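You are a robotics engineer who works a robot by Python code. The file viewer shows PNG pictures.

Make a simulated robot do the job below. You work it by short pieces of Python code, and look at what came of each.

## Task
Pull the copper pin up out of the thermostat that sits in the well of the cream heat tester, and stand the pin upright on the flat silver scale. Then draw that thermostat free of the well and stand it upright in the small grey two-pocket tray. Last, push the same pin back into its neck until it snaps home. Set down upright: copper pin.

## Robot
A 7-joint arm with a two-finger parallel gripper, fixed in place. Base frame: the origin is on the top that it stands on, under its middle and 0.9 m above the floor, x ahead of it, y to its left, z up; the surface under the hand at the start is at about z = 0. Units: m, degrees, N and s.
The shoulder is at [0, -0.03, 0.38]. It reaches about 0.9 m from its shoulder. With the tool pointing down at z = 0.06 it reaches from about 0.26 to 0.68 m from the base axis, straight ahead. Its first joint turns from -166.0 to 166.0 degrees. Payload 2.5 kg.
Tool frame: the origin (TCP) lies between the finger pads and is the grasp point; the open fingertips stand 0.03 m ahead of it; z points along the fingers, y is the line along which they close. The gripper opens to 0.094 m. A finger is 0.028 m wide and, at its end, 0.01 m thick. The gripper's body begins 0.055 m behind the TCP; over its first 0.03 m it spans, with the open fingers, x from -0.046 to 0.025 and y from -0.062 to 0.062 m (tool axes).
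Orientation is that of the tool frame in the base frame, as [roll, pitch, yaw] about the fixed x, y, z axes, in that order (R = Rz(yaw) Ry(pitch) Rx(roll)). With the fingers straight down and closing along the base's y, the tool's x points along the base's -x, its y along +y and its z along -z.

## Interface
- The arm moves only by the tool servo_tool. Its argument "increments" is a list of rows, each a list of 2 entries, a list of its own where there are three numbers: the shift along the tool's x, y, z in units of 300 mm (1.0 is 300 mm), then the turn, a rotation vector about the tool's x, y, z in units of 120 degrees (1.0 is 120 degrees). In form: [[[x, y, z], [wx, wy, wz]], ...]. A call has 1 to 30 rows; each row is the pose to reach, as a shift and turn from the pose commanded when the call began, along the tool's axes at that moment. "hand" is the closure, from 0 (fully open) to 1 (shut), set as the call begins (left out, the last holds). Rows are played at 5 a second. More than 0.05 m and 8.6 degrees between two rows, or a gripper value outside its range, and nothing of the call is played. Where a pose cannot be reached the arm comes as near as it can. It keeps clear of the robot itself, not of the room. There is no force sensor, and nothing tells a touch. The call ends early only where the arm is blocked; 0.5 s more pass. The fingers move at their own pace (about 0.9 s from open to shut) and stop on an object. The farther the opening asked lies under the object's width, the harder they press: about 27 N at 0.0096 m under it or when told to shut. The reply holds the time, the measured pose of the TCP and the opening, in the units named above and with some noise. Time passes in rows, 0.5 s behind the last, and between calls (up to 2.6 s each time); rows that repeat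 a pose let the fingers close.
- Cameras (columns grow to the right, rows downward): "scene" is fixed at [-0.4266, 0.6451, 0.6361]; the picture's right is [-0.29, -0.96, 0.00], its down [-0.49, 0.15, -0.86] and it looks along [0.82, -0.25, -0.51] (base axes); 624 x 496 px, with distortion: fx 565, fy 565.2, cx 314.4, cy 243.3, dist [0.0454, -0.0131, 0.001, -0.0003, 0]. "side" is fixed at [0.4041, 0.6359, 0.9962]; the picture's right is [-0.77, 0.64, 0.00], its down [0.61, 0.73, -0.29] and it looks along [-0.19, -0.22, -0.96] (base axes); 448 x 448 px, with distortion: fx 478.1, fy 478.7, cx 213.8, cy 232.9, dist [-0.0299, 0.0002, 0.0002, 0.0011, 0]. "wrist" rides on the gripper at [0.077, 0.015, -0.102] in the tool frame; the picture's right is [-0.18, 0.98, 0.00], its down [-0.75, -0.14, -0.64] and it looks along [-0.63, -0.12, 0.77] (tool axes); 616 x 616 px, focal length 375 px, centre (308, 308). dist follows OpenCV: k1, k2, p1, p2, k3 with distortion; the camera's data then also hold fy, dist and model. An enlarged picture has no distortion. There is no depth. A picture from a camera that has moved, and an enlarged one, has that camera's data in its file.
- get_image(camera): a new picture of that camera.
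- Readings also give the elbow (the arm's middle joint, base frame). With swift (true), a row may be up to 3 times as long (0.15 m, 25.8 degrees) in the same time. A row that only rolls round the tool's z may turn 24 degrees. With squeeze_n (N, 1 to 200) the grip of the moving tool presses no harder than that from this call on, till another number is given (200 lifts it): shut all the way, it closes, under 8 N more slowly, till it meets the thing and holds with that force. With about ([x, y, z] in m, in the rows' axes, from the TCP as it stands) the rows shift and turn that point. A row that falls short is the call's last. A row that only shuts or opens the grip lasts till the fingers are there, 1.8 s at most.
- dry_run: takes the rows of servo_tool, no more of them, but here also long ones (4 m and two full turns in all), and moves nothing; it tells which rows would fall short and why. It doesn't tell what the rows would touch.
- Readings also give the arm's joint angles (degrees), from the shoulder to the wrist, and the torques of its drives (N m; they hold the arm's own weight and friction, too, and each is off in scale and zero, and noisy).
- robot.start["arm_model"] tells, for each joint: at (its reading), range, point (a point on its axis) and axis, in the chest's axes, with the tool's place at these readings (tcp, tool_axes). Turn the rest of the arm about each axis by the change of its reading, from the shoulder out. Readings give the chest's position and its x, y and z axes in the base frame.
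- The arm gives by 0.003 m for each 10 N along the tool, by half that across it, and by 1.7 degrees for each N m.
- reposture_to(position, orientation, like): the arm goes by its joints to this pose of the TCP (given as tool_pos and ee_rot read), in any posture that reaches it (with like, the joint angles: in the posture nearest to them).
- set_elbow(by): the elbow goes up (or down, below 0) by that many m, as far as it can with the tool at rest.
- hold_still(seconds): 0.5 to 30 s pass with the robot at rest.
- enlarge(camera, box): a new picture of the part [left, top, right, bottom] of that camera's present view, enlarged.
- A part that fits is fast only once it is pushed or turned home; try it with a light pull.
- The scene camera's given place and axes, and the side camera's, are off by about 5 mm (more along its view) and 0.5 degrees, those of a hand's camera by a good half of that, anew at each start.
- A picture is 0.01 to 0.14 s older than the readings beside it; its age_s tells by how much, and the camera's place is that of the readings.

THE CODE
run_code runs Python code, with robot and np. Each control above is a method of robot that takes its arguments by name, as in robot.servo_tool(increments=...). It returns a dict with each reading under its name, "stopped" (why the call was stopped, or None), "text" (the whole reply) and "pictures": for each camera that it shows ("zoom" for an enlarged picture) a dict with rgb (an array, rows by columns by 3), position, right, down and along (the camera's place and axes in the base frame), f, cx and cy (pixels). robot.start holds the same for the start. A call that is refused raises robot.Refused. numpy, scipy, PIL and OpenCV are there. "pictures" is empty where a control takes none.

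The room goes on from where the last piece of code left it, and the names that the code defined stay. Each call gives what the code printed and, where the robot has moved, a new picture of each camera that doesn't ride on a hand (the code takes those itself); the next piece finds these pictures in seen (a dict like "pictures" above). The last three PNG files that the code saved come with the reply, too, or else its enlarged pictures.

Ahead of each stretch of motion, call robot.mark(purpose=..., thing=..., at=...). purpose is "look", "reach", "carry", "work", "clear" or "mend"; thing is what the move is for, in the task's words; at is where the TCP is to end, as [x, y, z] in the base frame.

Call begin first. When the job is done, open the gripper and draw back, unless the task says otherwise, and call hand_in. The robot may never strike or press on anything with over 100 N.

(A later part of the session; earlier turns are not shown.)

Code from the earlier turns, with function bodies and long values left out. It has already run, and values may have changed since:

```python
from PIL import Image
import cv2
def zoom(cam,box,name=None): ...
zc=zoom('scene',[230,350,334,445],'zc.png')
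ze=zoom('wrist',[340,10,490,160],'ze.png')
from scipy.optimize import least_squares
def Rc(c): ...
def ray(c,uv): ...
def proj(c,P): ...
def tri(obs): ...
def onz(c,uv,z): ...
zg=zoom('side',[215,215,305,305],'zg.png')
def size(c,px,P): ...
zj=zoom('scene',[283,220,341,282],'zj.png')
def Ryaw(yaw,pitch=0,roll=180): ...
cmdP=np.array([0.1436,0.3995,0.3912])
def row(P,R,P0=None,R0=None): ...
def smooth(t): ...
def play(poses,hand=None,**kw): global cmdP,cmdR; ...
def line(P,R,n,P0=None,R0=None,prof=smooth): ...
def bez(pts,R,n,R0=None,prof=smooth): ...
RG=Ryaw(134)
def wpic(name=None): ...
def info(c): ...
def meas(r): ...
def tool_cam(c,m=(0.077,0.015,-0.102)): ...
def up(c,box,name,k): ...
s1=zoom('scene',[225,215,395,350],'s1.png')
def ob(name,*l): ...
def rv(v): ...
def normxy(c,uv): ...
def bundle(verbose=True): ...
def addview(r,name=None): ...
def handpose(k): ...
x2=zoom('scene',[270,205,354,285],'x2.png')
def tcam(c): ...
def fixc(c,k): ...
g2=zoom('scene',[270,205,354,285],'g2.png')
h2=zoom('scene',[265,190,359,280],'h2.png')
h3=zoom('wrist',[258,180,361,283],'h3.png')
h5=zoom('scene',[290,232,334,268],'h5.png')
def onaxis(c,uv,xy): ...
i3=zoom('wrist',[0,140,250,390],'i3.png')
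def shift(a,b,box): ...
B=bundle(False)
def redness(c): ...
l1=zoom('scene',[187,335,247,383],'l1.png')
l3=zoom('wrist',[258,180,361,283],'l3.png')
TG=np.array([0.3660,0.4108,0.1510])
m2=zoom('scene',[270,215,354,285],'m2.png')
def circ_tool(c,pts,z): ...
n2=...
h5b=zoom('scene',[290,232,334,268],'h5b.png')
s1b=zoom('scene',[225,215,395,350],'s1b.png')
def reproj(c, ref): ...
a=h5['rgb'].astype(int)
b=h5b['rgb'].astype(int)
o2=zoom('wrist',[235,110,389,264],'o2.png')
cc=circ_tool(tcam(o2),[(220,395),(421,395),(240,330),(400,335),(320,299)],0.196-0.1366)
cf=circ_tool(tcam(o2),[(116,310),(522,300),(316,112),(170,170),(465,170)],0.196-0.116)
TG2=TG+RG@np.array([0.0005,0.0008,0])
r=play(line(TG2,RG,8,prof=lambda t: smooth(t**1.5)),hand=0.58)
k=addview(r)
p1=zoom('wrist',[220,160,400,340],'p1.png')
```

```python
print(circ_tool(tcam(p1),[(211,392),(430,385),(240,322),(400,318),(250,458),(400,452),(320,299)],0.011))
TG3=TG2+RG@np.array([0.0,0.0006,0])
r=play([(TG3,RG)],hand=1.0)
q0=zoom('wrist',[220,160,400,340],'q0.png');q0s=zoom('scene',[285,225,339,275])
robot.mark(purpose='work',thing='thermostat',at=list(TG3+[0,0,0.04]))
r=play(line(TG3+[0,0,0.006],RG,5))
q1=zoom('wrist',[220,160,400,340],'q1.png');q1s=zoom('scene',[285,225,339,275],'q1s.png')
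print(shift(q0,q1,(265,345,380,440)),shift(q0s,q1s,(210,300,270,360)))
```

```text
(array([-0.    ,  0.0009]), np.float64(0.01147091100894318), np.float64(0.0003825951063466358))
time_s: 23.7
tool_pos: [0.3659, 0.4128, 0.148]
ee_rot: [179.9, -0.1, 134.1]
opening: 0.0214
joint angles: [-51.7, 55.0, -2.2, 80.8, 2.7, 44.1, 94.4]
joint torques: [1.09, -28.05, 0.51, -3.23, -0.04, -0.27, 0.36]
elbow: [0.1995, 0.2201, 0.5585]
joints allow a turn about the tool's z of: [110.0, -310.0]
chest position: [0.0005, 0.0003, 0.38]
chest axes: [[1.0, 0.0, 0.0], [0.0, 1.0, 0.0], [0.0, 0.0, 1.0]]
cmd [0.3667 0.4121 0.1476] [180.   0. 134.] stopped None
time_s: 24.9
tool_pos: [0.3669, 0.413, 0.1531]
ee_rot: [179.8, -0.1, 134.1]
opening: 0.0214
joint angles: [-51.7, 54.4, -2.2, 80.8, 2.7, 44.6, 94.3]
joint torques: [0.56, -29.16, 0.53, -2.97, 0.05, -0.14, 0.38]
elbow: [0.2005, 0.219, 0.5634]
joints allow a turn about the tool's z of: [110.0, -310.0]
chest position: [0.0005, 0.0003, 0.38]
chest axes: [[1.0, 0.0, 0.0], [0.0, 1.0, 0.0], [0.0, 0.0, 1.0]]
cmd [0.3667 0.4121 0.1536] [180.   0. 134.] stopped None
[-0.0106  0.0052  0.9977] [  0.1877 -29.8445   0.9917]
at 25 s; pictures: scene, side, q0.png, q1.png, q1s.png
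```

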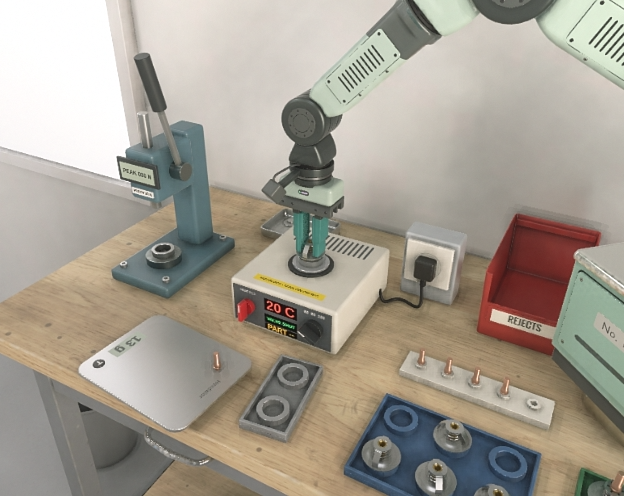

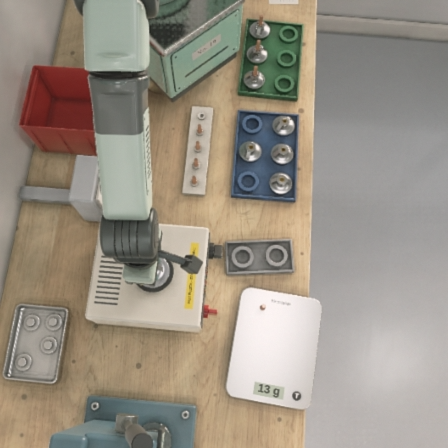

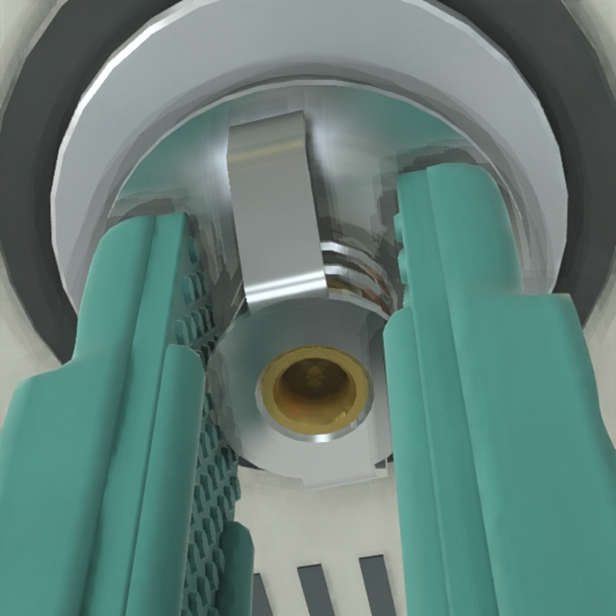

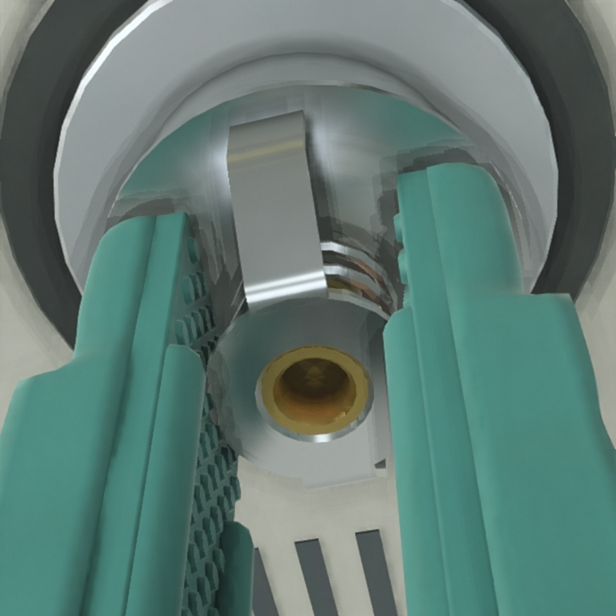

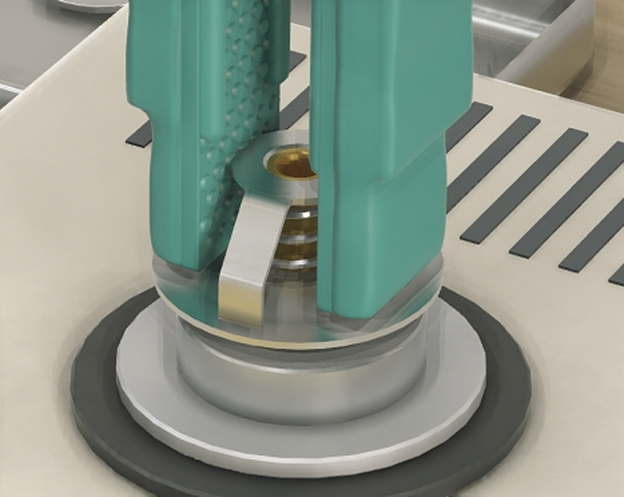

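```python
r=play(line(TG3+[0,0,0.042],RG,8))
k=addview(r);print(k,handpose(k)[0])
q2=zoom('wrist',[220,160,400,340],'q2.png');q2s=zoom('scene',[278,212,346,276],'q2s.png')
print(shift(q0,q2,(265,345,380,440)))
```

```text
time_s: 26.9
tool_pos: [0.3663, 0.4117, 0.1902]
ee_rot: [179.8, -0.1, 134.1]
opening: 0.0214
joint angles: [-51.8, 50.8, -2.5, 81.0, 2.7, 48.1, 94.3]
joint torques: [0.73, -28.48, 0.49, -4.12, -0.01, -0.23, 0.4]
elbow: [0.1875, 0.2085, 0.5808]
joints allow a turn about the tool's z of: [110.0, -310.0]
chest position: [0.0005, 0.0003, 0.38]
chest axes: [[1.0, 0.0, 0.0], [0.0, 1.0, 0.0], [0.0, 0.0, 1.0]]
cmd [0.3667 0.4121 0.1896] [180.   0. 134.] stopped None
11 [0.3661 0.4118 0.1896]
[0.0331 0.2021 0.9568]
at 27 s; pictures: scene, side, q2.png, q2s.png
```

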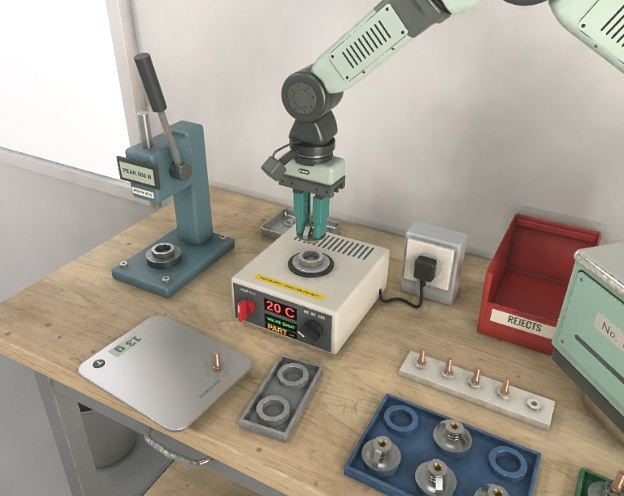

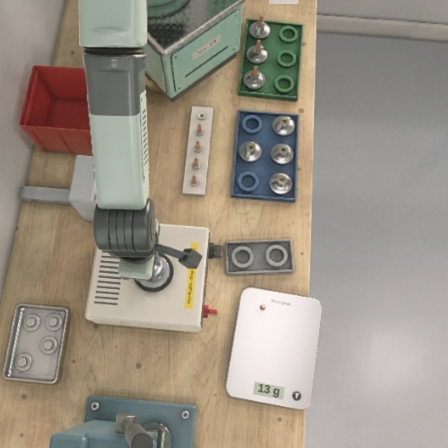

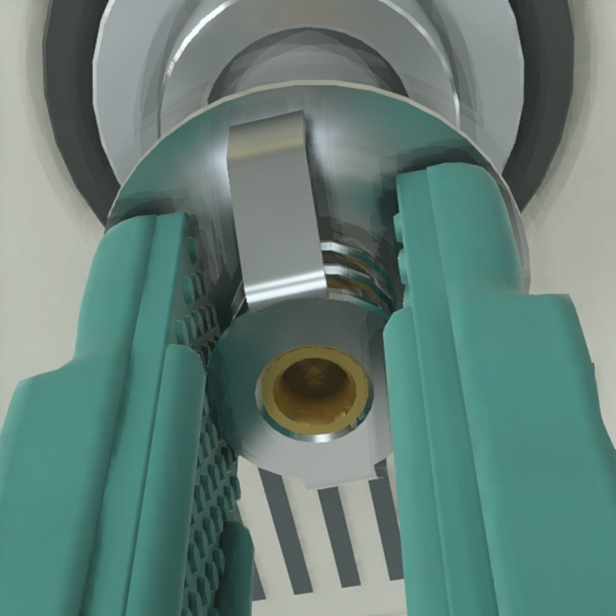

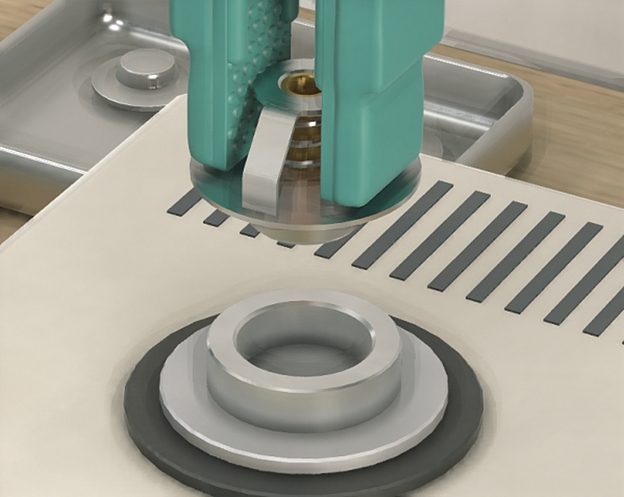

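```python
for z in (0.017,0.018):
    print(z,'w5',circ_tool(fixc(i3,5),[(12,160),(75,102),(160,138),(211,220),(165,267),(80,245)],z))
    print(z,'w0',circ_tool(fixc(ze,0),[(327,205),(400,111),(454,160),(375,258)],z))
    print(z,'S',circ_tool(fixc(zc,'S'),[(206,303),(324,303),(265,256),(265,349)],z))
    print(z,'D',circ_tool(fixc(zg,'D'),[(270,200),(342,200),(306,166),(306,235)],z))
AX=B['X']['pintop'][:2].copy()
print('well top',onaxis(fixc(q2s,'S'),(303.5,338),AX),size(q2s,134,[*AX,0.115]))
Ph=np.array([0.3667,0.4121,0.1896])
print('flange',onaxis(fixc(q2s,'S'),(305,168),AX))
o,d=ray(fixc(q2s,'S'),(305,245));u=d[:2]/np.linalg.norm(d[:2])
print('bulb bottom',onaxis(fixc(q2s,'S'),(305,245),AX-u*0.0125))
print(circ_tool(tcam(q2),[(255,392),(373,390),(315,344),(318,441)],0.011))
q3=zoom('scene',[290,222,334,256],'q3.png')
```

```text
0.017 w5 (array([0.1409, 0.5316]), np.float64(0.016127984723432014), np.float64(0.0002735293752581386))
0.017 w0 (array([0.1418, 0.5331]), np.float64(0.01579034620995964), np.float64(0.00011549501028594242))
0.017 S (array([0.1422, 0.5324]), np.float64(0.016134072178277135), np.float64(0.0003228564842513472))
0.017 D (array([0.141, 0.533]), np.float64(0.015269372268239602), np.float64(9.578760338994213e-05))
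0.018 w5 (array([0.1413, 0.5324]), np.float64(0.016022519878685165), np.float64(0.00027174069962736247))
0.018 w0 (array([0.1417, 0.5328]), np.float64(0.015756879582611415), np.float64(0.0001152502260147216))
0.018 S (array([0.1412, 0.5326]), np.float64(0.016107558050717927), np.float64(0.00032232591405063557))
0.018 D (array([0.1413, 0.5331]), np.float64(0.015253860390118695), np.float64(9.569029449496731e-05))
well top (np.float64(0.11461051777065057), np.float64(-0.00019666772006311228)) 0.029847967270665365
flange (np.float64(0.15770459298866168), np.float64(-0.00018446749003067279))
bulb bottom (np.float64(0.14586432316509518), np.float64(-0.0003376102764686503))
(array([-0.0001,  0.0001]), np.float64(0.006110805444605784), np.float64(3.1921216617596115e-06))
at 27 s; pictures: q3.png
```

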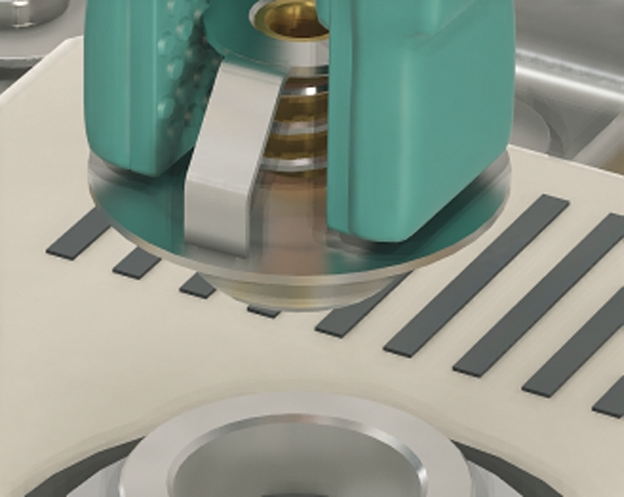

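```python
PK=np.array([0.1413,0.5322,0.072])
path=bez([cmdP,[0.21,0.496,0.20],[0.1413,0.5322,0.20],PK],RG,15)
print(np.array([p for p,_ in path]))
robot.mark(purpose='carry',thing='thermostat',at=[0.1413,0.5322,0.051])
r=play(path)
k=addview(r);print(k,handpose(k)[0])
t1=zoom('wrist',[200,110,420,330],'t1.png')
t2=zoom('scene',[235,365,311,435],'t2.png')
t3=zoom('wrist',[220,160,400,340]);print(shift(q0,t3,(265,345,380,440)))
```

```text
[[0.3629 0.4141 0.1898]
 [0.3525 0.4197 0.1905]
 [0.3363 0.4284 0.1915]
 [0.3154 0.4396 0.1926]
 [0.2908 0.4527 0.1935]
 [0.2637 0.4672 0.1936]
 [0.235  0.4825 0.1918]
 [0.2061 0.4978 0.1864]
 [0.1795 0.512  0.1745]
 [0.1593 0.5227 0.1542]
 [0.1481 0.5286 0.1295]
 [0.1433 0.5311 0.1064]
 [0.1417 0.532  0.0881]
 [0.1413 0.5322 0.0762]
 [0.1413 0.5322 0.072 ]]
time_s: 30.4
tool_pos: [0.1405, 0.5332, 0.0732]
ee_rot: [179.8, -0.1, 134.1]
opening: 0.0214
joint angles: [-77.4, 64.2, -2.3, 76.7, 3.3, 39.0, 119.6]
joint torques: [0.61, -29.66, 0.07, -2.82, -0.01, -0.4, 0.34]
elbow: [0.0751, 0.3087, 0.5062]
joints allow a turn about the tool's z of: [80.0, -330.0]
chest position: [0.0005, 0.0003, 0.38]
chest axes: [[1.0, 0.0, 0.0], [0.0, 1.0, 0.0], [0.0, 0.0, 1.0]]
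cmd [0.1413 0.5322 0.072 ] [180.   0. 134.] stopped None
12 [0.1397 0.5334 0.0733]
[-0.0149  0.3871  0.9423]
at 30 s; pictures: scene, side, t1.png, t2.png
```

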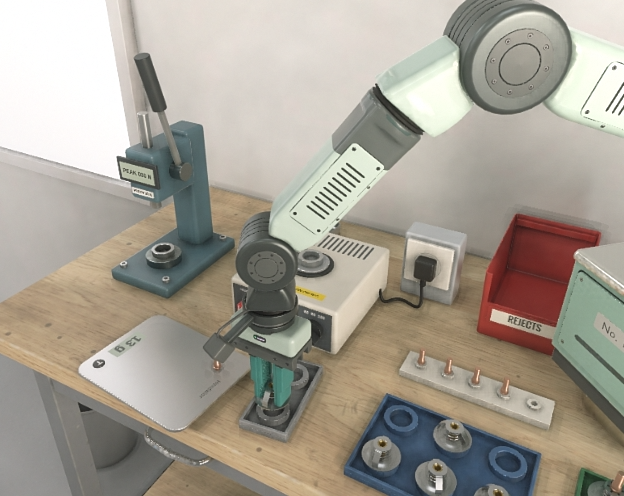

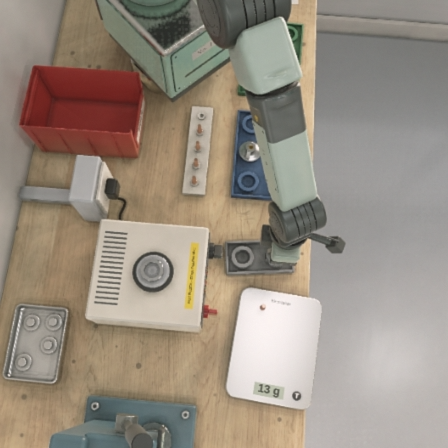

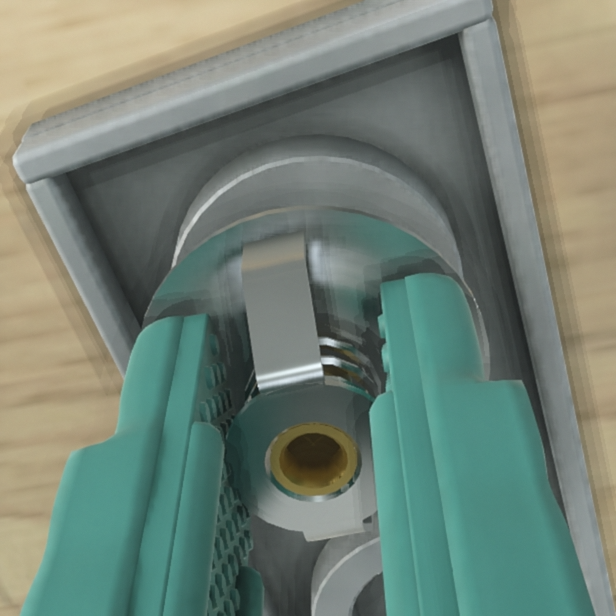

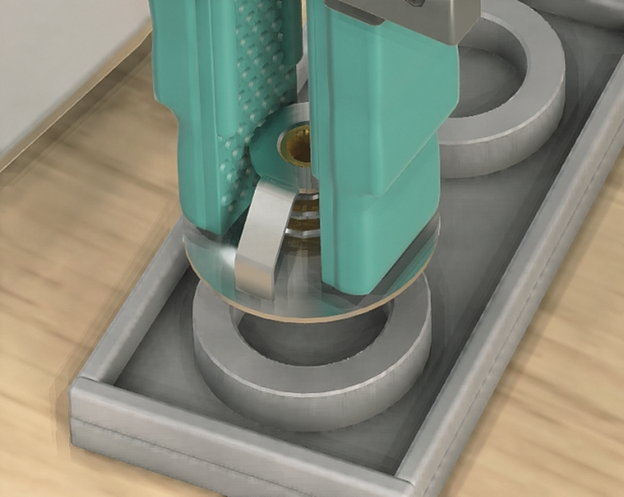

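```python
for z in (0.054,0.055):
    print('ring in tool',z,circ_tool(tcam(t1),[(176,256),(200,208),(245,173),(315,156),(380,172),(430,208),(457,262)],z))
print('flange in tool',circ_tool(tcam(t1),[(143,320),(180,262),(240,218),(315,206),(400,226),(460,280),(489,350)],0.0315))
for z in (0.040,0.041,0.042):
    print('flange S',z,circ_tool(fixc(t2,'S'),[(182,232),(195,272),(240,305),(305,319),(380,303),(425,265),(440,226)],z))
print('ring S',circ_tool(fixc(t2,'S'),[(192,315),(215,366),(310,398),(400,368),(431,312)],0.0175))
```

```text
ring in tool 0.054 (array([0.0003, 0.0007]), np.float64(0.022705365672787855), np.float64(0.00021269930665432368))
ring in tool 0.055 (array([-0.0001,  0.0006]), np.float64(0.022854626848540265), np.float64(0.00021409755537889555))
flange in tool (array([0.0002, 0.0002]), np.float64(0.024659118151158278), np.float64(0.0002872691925481542))
flange S 0.04 (array([0.1415, 0.5322]), np.float64(0.02516126206430443), np.float64(0.00024040956799447136))
flange S 0.041 (array([0.1405, 0.5323]), np.float64(0.025118288714217316), np.float64(0.00023999896838544296))
flange S 0.042 (array([0.1396, 0.5325]), np.float64(0.025075315364116755), np.float64(0.00023958836876489253))
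ring S (array([0.141 , 0.5327]), np.float64(0.023657046619800465), np.float64(0.0002706367662725362))
at 30 s; pictures: none, as the robot has not moved
```

```python
PK2=PK+RG@np.array([0,0.0004,0]);PK2[2]=0.0503
r=play(line(PK2,RG,6)+[(PK2,RG)])
u2=zoom('scene',[235,365,311,435],'u2.png')
t3=zoom('wrist',[220,160,400,340],'t3.png');print(shift(q0,t3,(265,345,380,440)))
print(shift(t2,u2,(225,200,290,300)))
```

```text
time_s: 31.9
tool_pos: [0.1419, 0.5321, 0.0531]
ee_rot: [179.9, -0.1, 134.1]
opening: 0.0214
joint angles: [-77.3, 66.7, -2.3, 75.4, 3.5, 37.9, 119.4]
joint torques: [1.38, -26.37, 0.49, -2.87, -0.08, -0.66, 0.36]
elbow: [0.0782, 0.3115, 0.4914]
joints allow a turn about the tool's z of: [80.0, -330.0]
chest position: [0.0005, 0.0003, 0.38]
chest axes: [[1.0, 0.0, 0.0], [0.0, 1.0, 0.0001], [0.0, -0.0001, 1.0]]
cmd [0.1416 0.5325 0.0503] [180.   0. 134.] stopped None
[-0.0686  0.3383  0.9641]
[ 3.8051 70.5175  0.9667]
at 32 s; pictures: scene, side, u2.png, t3.png
```

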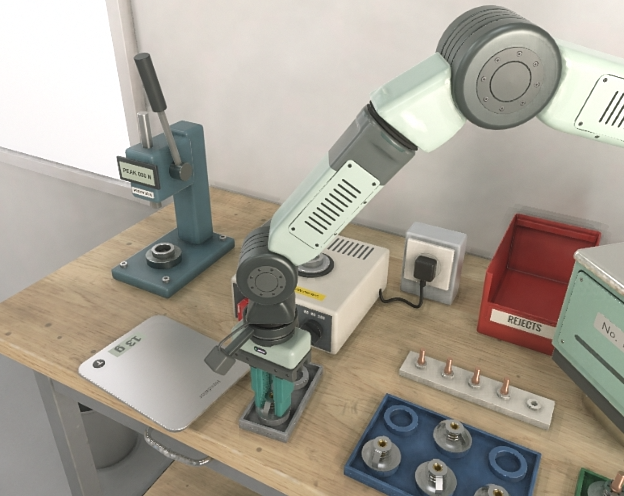

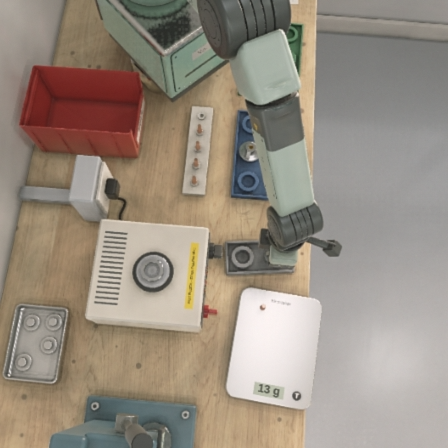

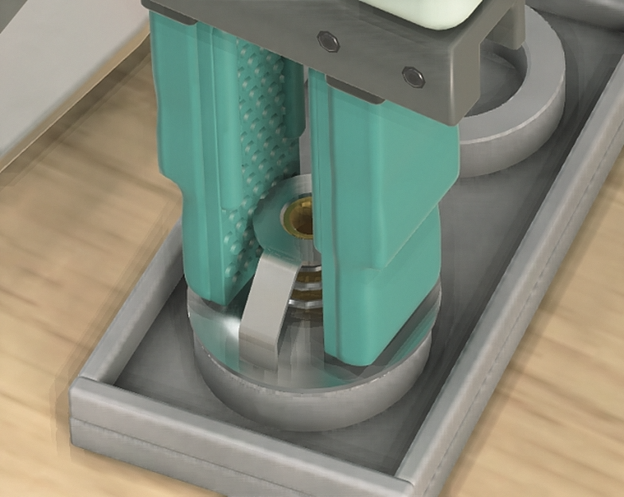

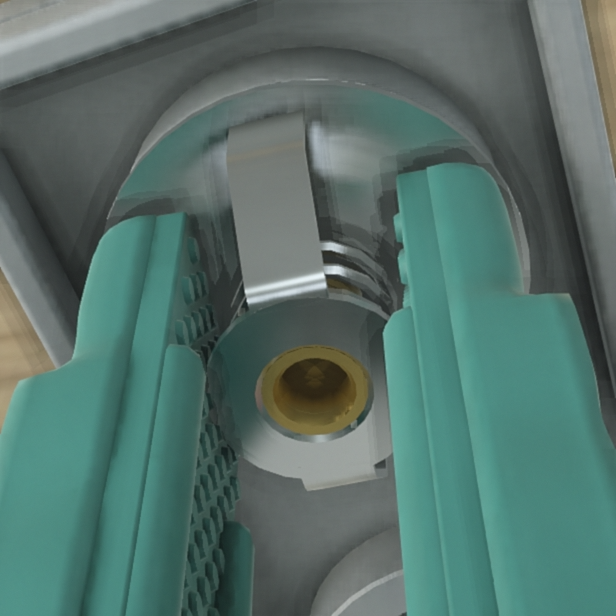

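```python
robot.mark(purpose='clear',thing='thermostat',at=[0.1416,0.5325,0.10])
PK3=PK2.copy();PK3[2]=0.0525
r=play([(PK3,RG)]*2,hand=0.62)
k=addview(r);print(k,handpose(k)[0])
v1=zoom('wrist',[220,160,400,340],'v1.png')
v2=zoom('scene',[235,365,311,435],'v2.png')
print(shift(t3,v1,(265,345,380,440)))
```

```text
time_s: 32.6
tool_pos: [0.1422, 0.5327, 0.0522]
ee_rot: [-180.0, -0.1, 134.1]
opening: 0.0363
joint angles: [-77.1, 66.7, -2.3, 75.4, 3.5, 37.9, 119.3]
joint torques: [0.62, -30.04, 0.4, -2.58, -0.06, -0.4, 0.35]
elbow: [0.0791, 0.3118, 0.4916]
joints allow a turn about the tool's z of: [80.0, -330.0]
chest position: [0.0005, 0.0003, 0.38]
chest axes: [[1.0, 0.0, 0.0], [0.0, 1.0, 0.0], [0.0, 0.0, 1.0]]
cmd [0.1416 0.5325 0.0525] [180.   0. 134.] stopped None
13 [0.1418 0.5312 0.0525]
[-5.053  -4.3268  0.8553]
at 33 s; pictures: scene, side, v1.png, v2.png
```

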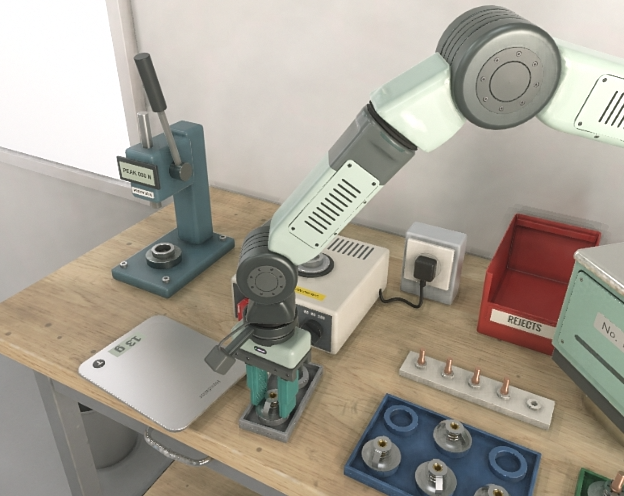

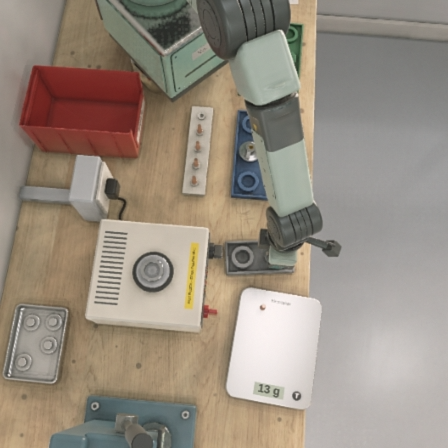

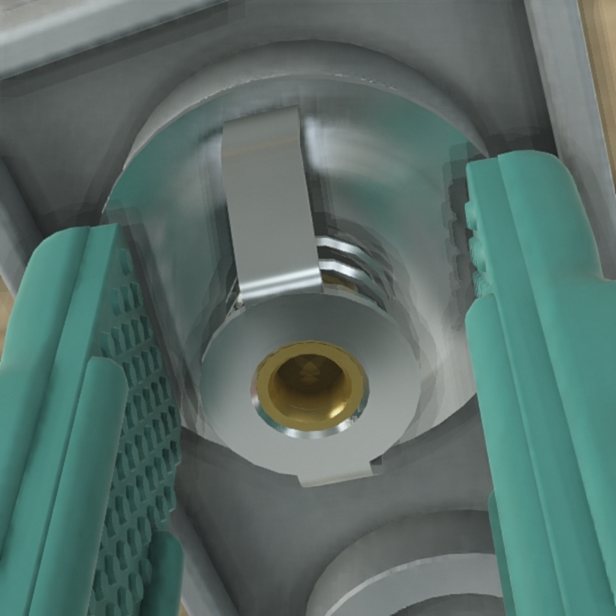

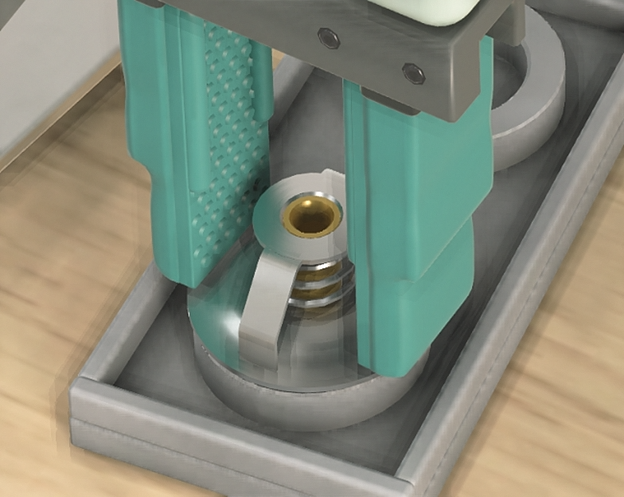

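```python
PG=np.array([0.239,0.596,0.0645])
path=bez([cmdP,[cmdP[0],cmdP[1],0.155],[0.239,0.596,0.16],PG],RG,13)
print(np.array([p for p,_ in path]))
robot.mark(purpose='reach',thing='copper pin',at=list(PG))
r=play(path)
k=addview(r);print(k,handpose(k)[0])
a1=zoom('wrist',[258,180,361,283],'a1.png')
a2=zoom('scene',[187,335,247,383],'a2.png')
a3=zoom('scene',[245,380,301,430],'a3.png')
print(shift(l3,a1,(255,470,395,585)),shift(l3,a1,(230,225,415,330)),shift(l1,a2,(90,120,230,275)))
```

```text
[[0.1416 0.5325 0.0561]
 [0.1422 0.5329 0.0659]
 [0.1444 0.5343 0.0807]
 [0.15   0.538  0.0986]
 [0.1608 0.545  0.1163]
 [0.1773 0.5557 0.1292]
 [0.1972 0.5687 0.1327]
 [0.2158 0.5809 0.1251]
 [0.2288 0.5894 0.1098]
 [0.2357 0.5938 0.0926]
 [0.2383 0.5956 0.0779]
 [0.239  0.596  0.068 ]
 [0.239  0.596  0.0645]]
time_s: 35.6
tool_pos: [0.2399, 0.5954, 0.0629]
ee_rot: [179.9, -0.1, 134.1]
opening: 0.0363
joint angles: [-69.9, 82.3, -3.0, 36.4, 3.4, 61.2, 113.7]
joint torques: [1.05, -33.54, 0.28, -4.06, -0.01, -0.22, 0.36]
elbow: [0.1294, 0.315, 0.3916]
joints allow a turn about the tool's z of: [60.0, -300.0]
chest position: [0.0005, 0.0003, 0.38]
chest axes: [[1.0, 0.0, 0.0], [0.0, 1.0, 0.0], [0.0, 0.0, 1.0]]
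cmd [0.239  0.596  0.0645] [180.   0. 134.] stopped None
14 [0.2396 0.5971 0.063 ]
[-12.7628   3.7523   0.953 ] [-10.8562   2.0782   0.9875] [15.3235  8.2702  0.9692]
at 36 s; pictures: scene, side, a1.png, a2.png, a3.png
```

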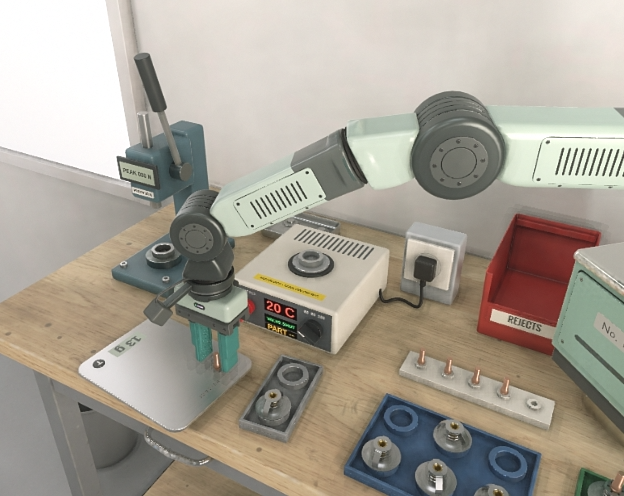

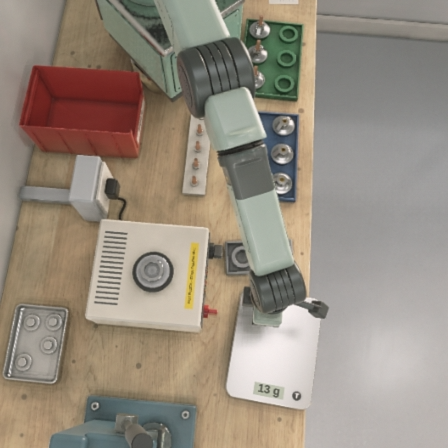

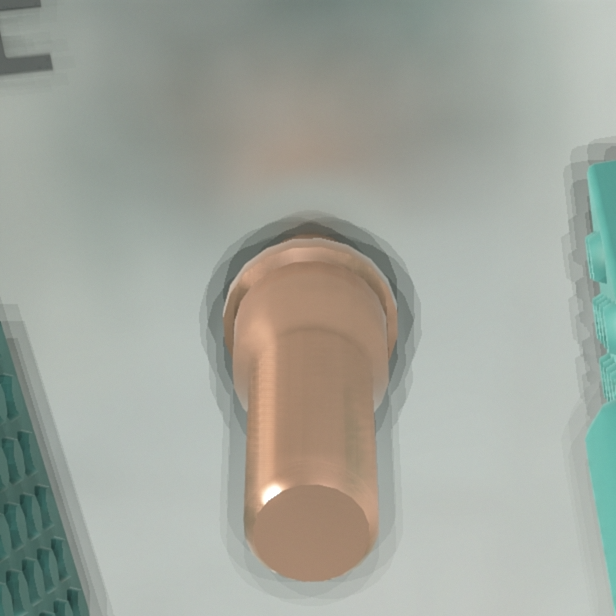

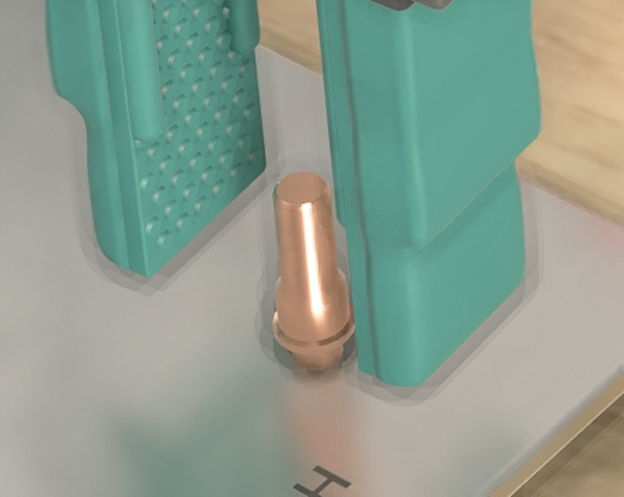

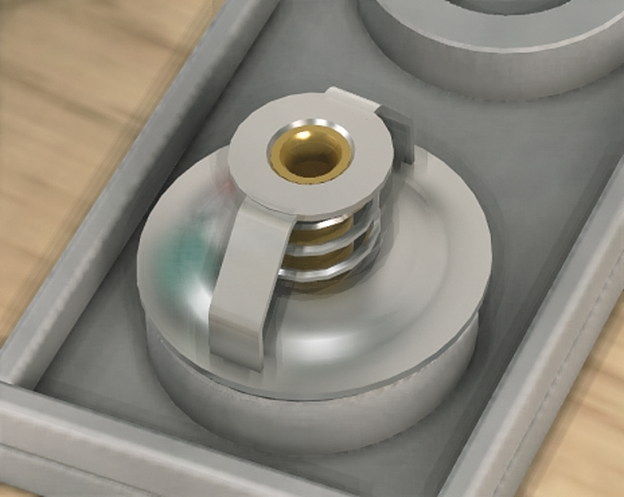

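```python
PG2=PG+RG@np.array([0,-0.0008,0])
r=play([(PG2,RG)]*3,hand=1.0)
b1=zoom('wrist',[258,180,361,283],'b1.png')
b2=zoom('scene',[187,335,247,383],'b2.png')
print(shift(h3,b1,(240,225,345,330)))
for z in (0.039,0.040,0.041):
    print(z,circ_tool(fixc(a3,'S'),[(228,153),(393,150),(310,92),(310,215),(252,198),(370,197),(252,108)],z))
print(circ_tool(fixc(a3,'S'),[(137,270),(492,255),(310,395),(185,358),(445,352),(185,175),(445,170)],0.0198))
b3=zoom('side',[255,235,298,278],'b3.png')
```

```text
time_s: 36.8
tool_pos: [0.2384, 0.5959, 0.064]
ee_rot: [179.9, -0.1, 134.1]
opening: 0.0069
joint angles: [-70.0, 82.3, -3.0, 36.5, 3.4, 61.2, 113.8]
joint torques: [1.06, -33.32, 0.84, -4.22, -0.1, -0.25, 0.4]
elbow: [0.1259, 0.3153, 0.3917]
joints allow a turn about the tool's z of: [60.0, -300.0]
chest position: [0.0005, 0.0003, 0.38]
chest axes: [[1.0, 0.0, 0.0], [0.0, 1.0, 0.0], [0.0, 0.0, 1.0]]
cmd [0.2384 0.5954 0.0645] [180.   0. 134.] stopped None
[ -96.2548 -182.7818    0.6685]
0.039 (array([0.1438, 0.5317]), np.float64(0.01168650359191514), np.float64(0.0004097914355065714))
0.04 (array([0.1429, 0.5319]), np.float64(0.01166657804360915), np.float64(0.0004090927390161779))
0.041 (array([0.1419, 0.5321]), np.float64(0.011646652495311932), np.float64(0.00040839404251985165))
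(array([0.1422, 0.532 ]), np.float64(0.024923354537122102), np.float64(0.0004613025879961867))
at 37 s; pictures: scene, side, b1.png, b2.png, b3.png
```

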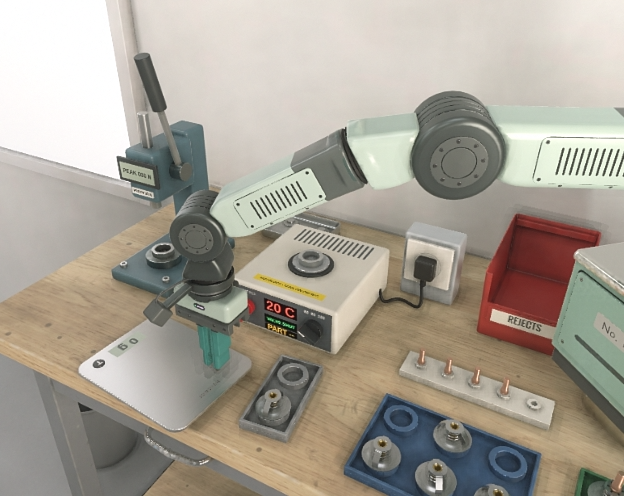

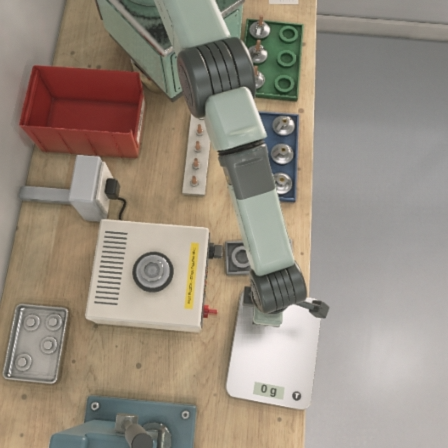

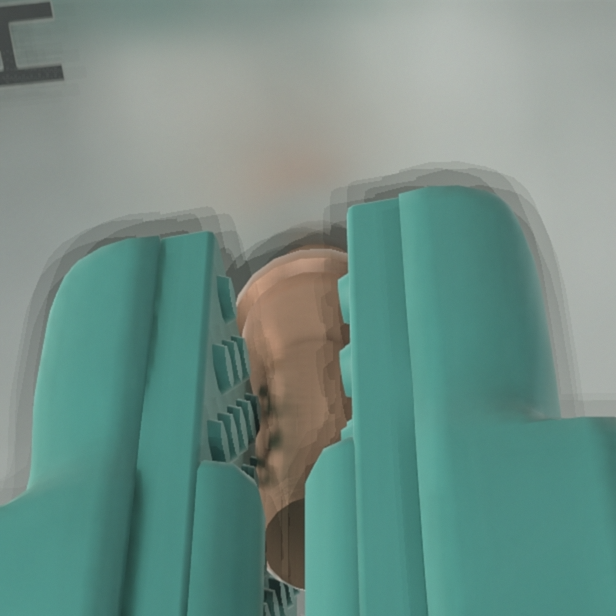

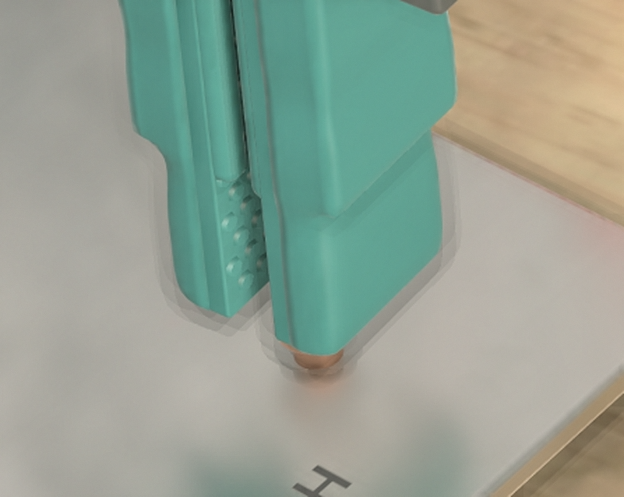

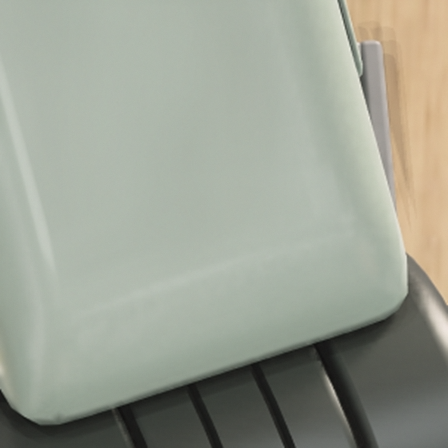

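```python
NK=np.array([0.1418,0.5320,0.0930])
path=bez([cmdP,[cmdP[0],cmdP[1],0.135],[NK[0],NK[1],0.155],NK],RG,12)
print(np.array([p for p,_ in path]))
robot.mark(purpose='carry',thing='copper pin',at=list(NK))
r=play(path)
k=addview(r);print(k,handpose(k)[0])
c1=zoom('wrist',[230,125,390,285],'c1.png')
c2=zoom('scene',[251,375,295,410],'c2.png')
c3=zoom('wrist',[258,180,361,283],'c3.png')
```

```text
[[0.2383 0.5954 0.0679]
 [0.2373 0.5947 0.0772]
 [0.2335 0.5922 0.0906]
 [0.2251 0.5867 0.1052]
 [0.2121 0.5782 0.1179]
 [0.1959 0.5675 0.1267]
 [0.1783 0.556  0.1301]
 [0.1617 0.5451 0.1271]
 [0.1493 0.5369 0.1177]
 [0.1434 0.533  0.1056]
 [0.1419 0.5321 0.0964]
 [0.1418 0.532  0.093 ]]
time_s: 39.6
tool_pos: [0.1419, 0.5325, 0.0945]
ee_rot: [179.9, -0.1, 134.1]
opening: 0.0069
joint angles: [-77.8, 61.8, -3.3, 77.7, 4.6, 40.5, 118.6]
joint torques: [0.56, -29.84, 0.49, -2.93, -0.17, -0.25, 0.36]
elbow: [0.0739, 0.3014, 0.5192]
joints allow a turn about the tool's z of: [80.0, -330.0]
chest position: [0.0005, 0.0003, 0.38]
chest axes: [[1.0, 0.0, 0.0], [0.0, 1.0, 0.0], [0.0, 0.0, 1.0]]
cmd [0.1418 0.532  0.093 ] [180.   0. 134.] stopped None
15 [0.1423 0.5322 0.0934]
at 40 s; pictures: scene, side, c1.png, c2.png, c3.png
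```

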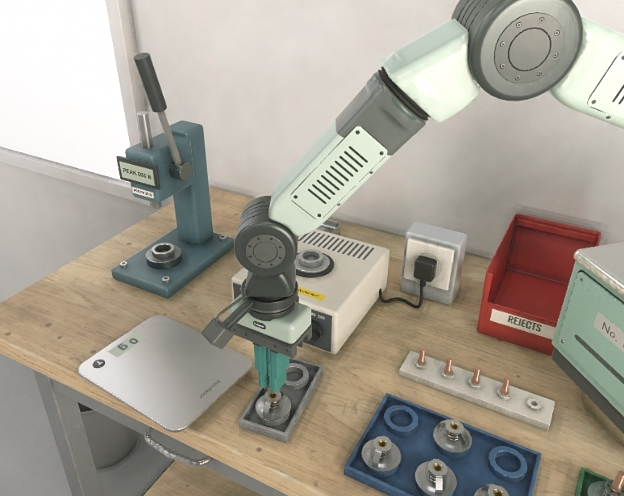

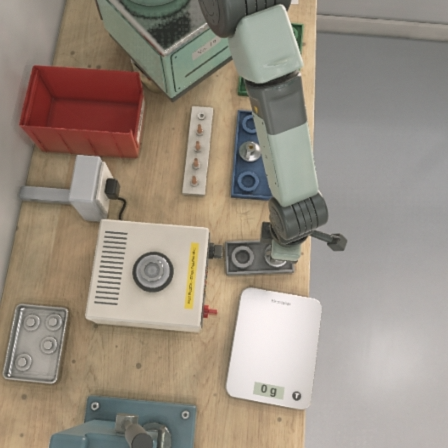

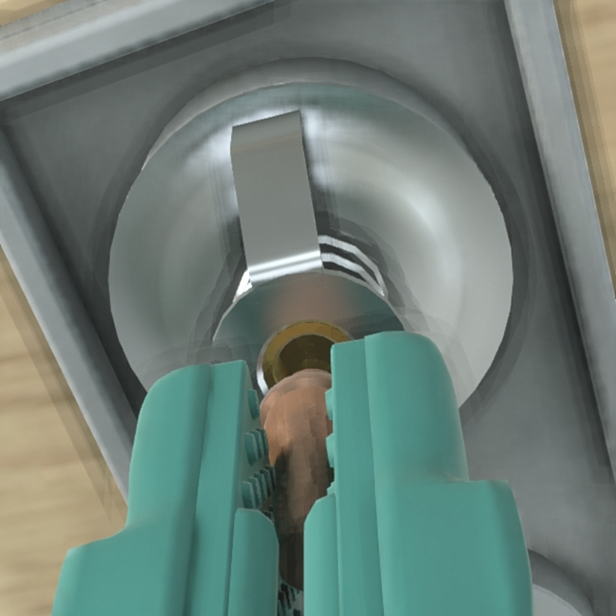

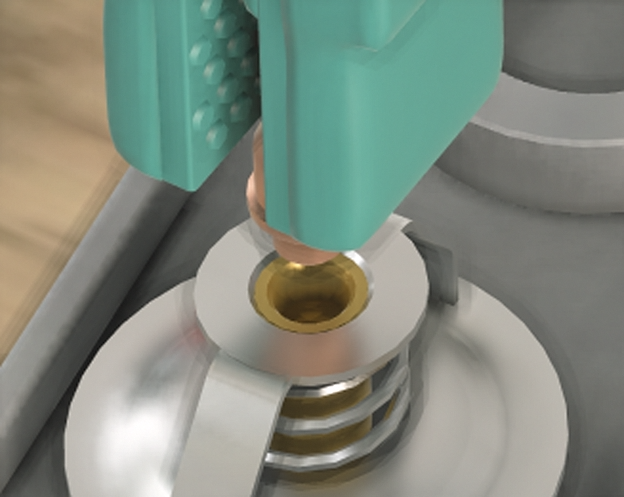

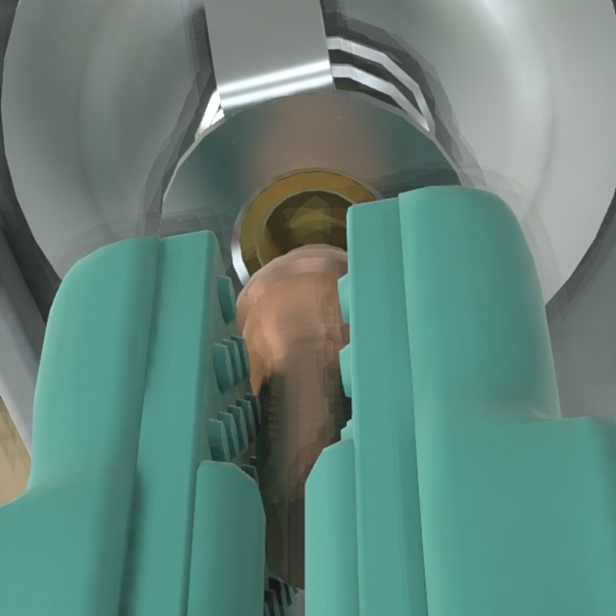

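```python
def circ_r(c,pts,z,rad):
    P=np.array([onz(c,p,z)[:2] for p in pts])
    s=least_squares(lambda x:np.linalg.norm(P-x,axis=1)-rad,np.zeros(2)+P.mean(0)-[rad*0.7,0]);return s.x,np.abs(s.fun).max()
# reference: pin at home in the first grip (g1), and free pin (l3)
print('l3 collar',circ_tool(tcam(l3),[(235,322),(408,320),(320,236),(258,262),(385,262)],0.0402))
print('l3 top',onz(tcam(l3),(324,529),0.0152))
print('now collar',circ_r(tcam(c3),[(236,320),(250,280),(285,256),(320,250),(345,254)],0.0390,0.00595))
for z in (0.052,0.053,0.054):
    print(z,'neck',circ_tool(tcam(c3),[(162,205),(185,155),(222,118),(310,92),(400,110),(440,145),(460,183)],z),'hole',circ_r(tcam(c3),[(232,245),(260,190),(315,167),(370,187)],z,0.0061))
    print('  flange',circ_tool(tcam(c1),[(108,275),(513,265),(310,82),(165,140),(455,135),(145,388),(462,405)],z+0.0207))
print('hole S',onz(fixc(c2,'S'),(311,287),0.0410))
print('foot S',onaxis(fixc(c2,'S'),(308,239),onz(fixc(c2,'S'),(311,287),0.0410)[:2]))
```

```text
l3 collar (array([0.0006, 0.0004]), np.float64(0.005978243875122239), np.float64(4.559152368879653e-05))
l3 top [-0.0002  0.0003  0.0152]
now collar (array([0.0003, 0.0002]), np.float64(0.00012288589309567867))
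0.052 neck (array([ 0.0005, -0.0001]), np.float64(0.011376861000080864), np.float64(0.0001577624536657305)) hole (array([-0.0001, -0.0001]), np.float64(0.00010224197493061658))
  flange (array([-0.0001, -0.0001]), np.float64(0.02527154239474536), np.float64(0.00019813985455896868))
0.053 neck (array([-0.    , -0.0002]), np.float64(0.011452646938550432), np.float64(0.00015881337409151368)) hole (array([-0.0006, -0.0002]), np.float64(0.00011202624767370044))
  flange (array([-0.0005, -0.0002]), np.float64(0.02541948633936974), np.float64(0.0001992997992593358))
0.054 neck (array([-0.0005, -0.0002]), np.float64(0.011528432877019986), np.float64(0.00015986429451729858)) hole (array([-0.001 , -0.0003]), np.float64(0.00012181444875069072))
  flange (array([-0.001 , -0.0003]), np.float64(0.0255674302839941), np.float64(0.00020045974395969252))
hole S [0.1419 0.532  0.041 ]
foot S (np.float64(0.0474942277466166), np.float64(0.00012134034146350298))
at 40 s; pictures: none, as the robot has not moved
```

```python
NK2=NK+RG@np.array([-0.0003,-0.0004,0]);NK2[2]=0.0805
robot.mark(purpose='work',thing='copper pin',at=[NK2[0],NK2[1],0.083])
r=play(line(NK2,RG,7,prof=lambda t:1-(1-smooth(t))**1.3)+[(NK2,RG)])
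e1=zoom('wrist',[258,180,361,283],'e1.png')
e2=zoom('scene',[251,375,295,410],'e2.png')
print('finger',shift(c2,e2,(110,60,250,195)),'thermo',shift(c2,e2,(150,400,290,490)))
```

```text
time_s: 41.3
tool_pos: [0.1431, 0.5335, 0.0815]
ee_rot: [179.9, -0.1, 134.1]
opening: 0.0069
joint angles: [-77.8, 63.1, -3.3, 77.1, 4.7, 39.9, 118.5]
joint torques: [0.85, -26.66, 0.27, -2.63, -0.12, -0.44, 0.43]
elbow: [0.0755, 0.3065, 0.5146]
joints allow a turn about the tool's z of: [80.0, -330.0]
chest position: [0.0005, 0.0003, 0.38]
chest axes: [[1.0, 0.0, 0.0], [0.0, 1.0, 0.0001], [0.0, -0.0001, 1.0]]
cmd [0.1417 0.5315 0.0805] [180.   0. 134.] stopped None
finger [-3.2102 16.0931  0.7801] thermo [-1.3599 -0.1354  0.997 ]
at 41 s; pictures: scene, side, e1.png, e2.png
```

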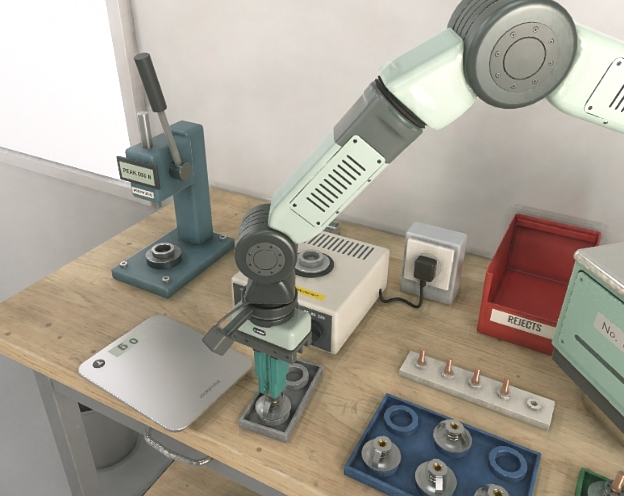

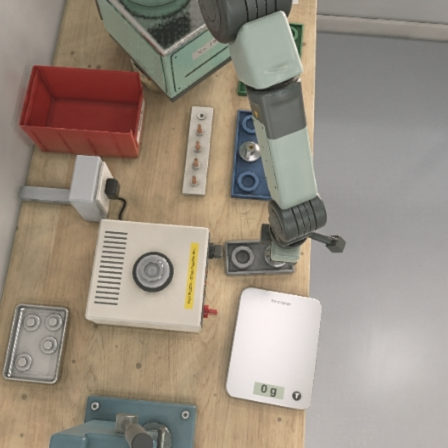

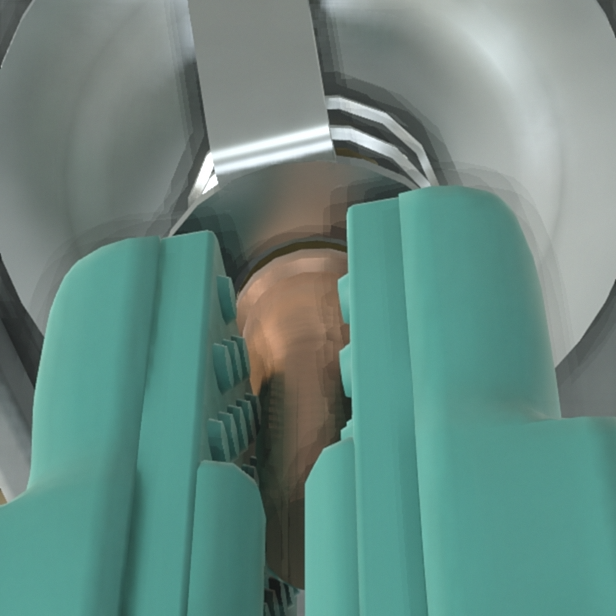

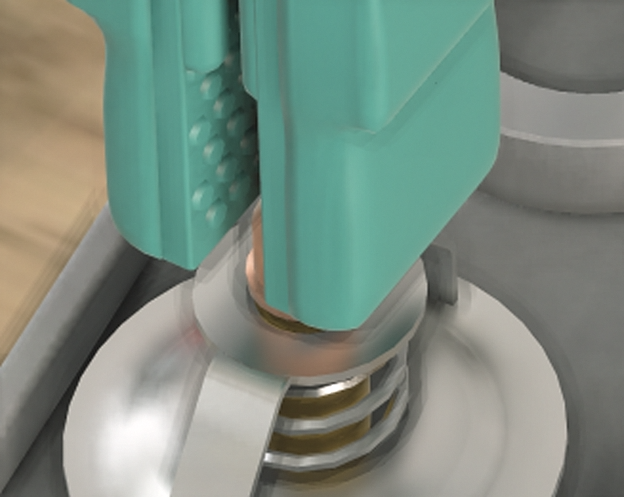

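```python
NK3=NK2.copy();NK3[2]=0.0760
r=play(line(NK3,RG,4)+[(NK3,RG)])
f1=zoom('wrist',[258,180,361,283],'f1.png')
f2=zoom('scene',[251,375,295,410],'f2.png')
print('finger',shift(e2,f2,(280,120,480,330)),'thermo',shift(e2,f2,(150,400,290,490)))
print('wrist: strap',shift(e1,f1,(190,90,420,190)),'pin',shift(e1,f1,(245,245,340,320)))
```

```text
time_s: 42.4
tool_pos: [0.1428, 0.5327, 0.0822]
ee_rot: [-179.9, 0.0, 134.1]
opening: 0.0069
joint angles: [-77.8, 63.3, -3.3, 76.7, 4.7, 40.1, 118.5]
joint torques: [1.49, -20.48, 0.57, -1.86, 0.02, -1.06, 0.35]
elbow: [0.0753, 0.3036, 0.5108]
joints allow a turn about the tool's z of: [80.0, -330.0]
chest position: [0.0005, 0.0002, 0.38]
chest axes: [[1.0, 0.0, 0.0001], [0.0, 1.0, 0.0002], [-0.0001, -0.0002, 1.0]]
cmd [0.1417 0.5315 0.076 ] [180.   0. 134.] stopped None
finger [-3.4904  4.8163  0.9423] thermo [-3.6195  0.5562  0.9839]
wrist: strap [2.1419 3.9288 0.9936] pin [-0.5614  1.1103  0.9767]
at 42 s; pictures: scene, side, f1.png, f2.png
```

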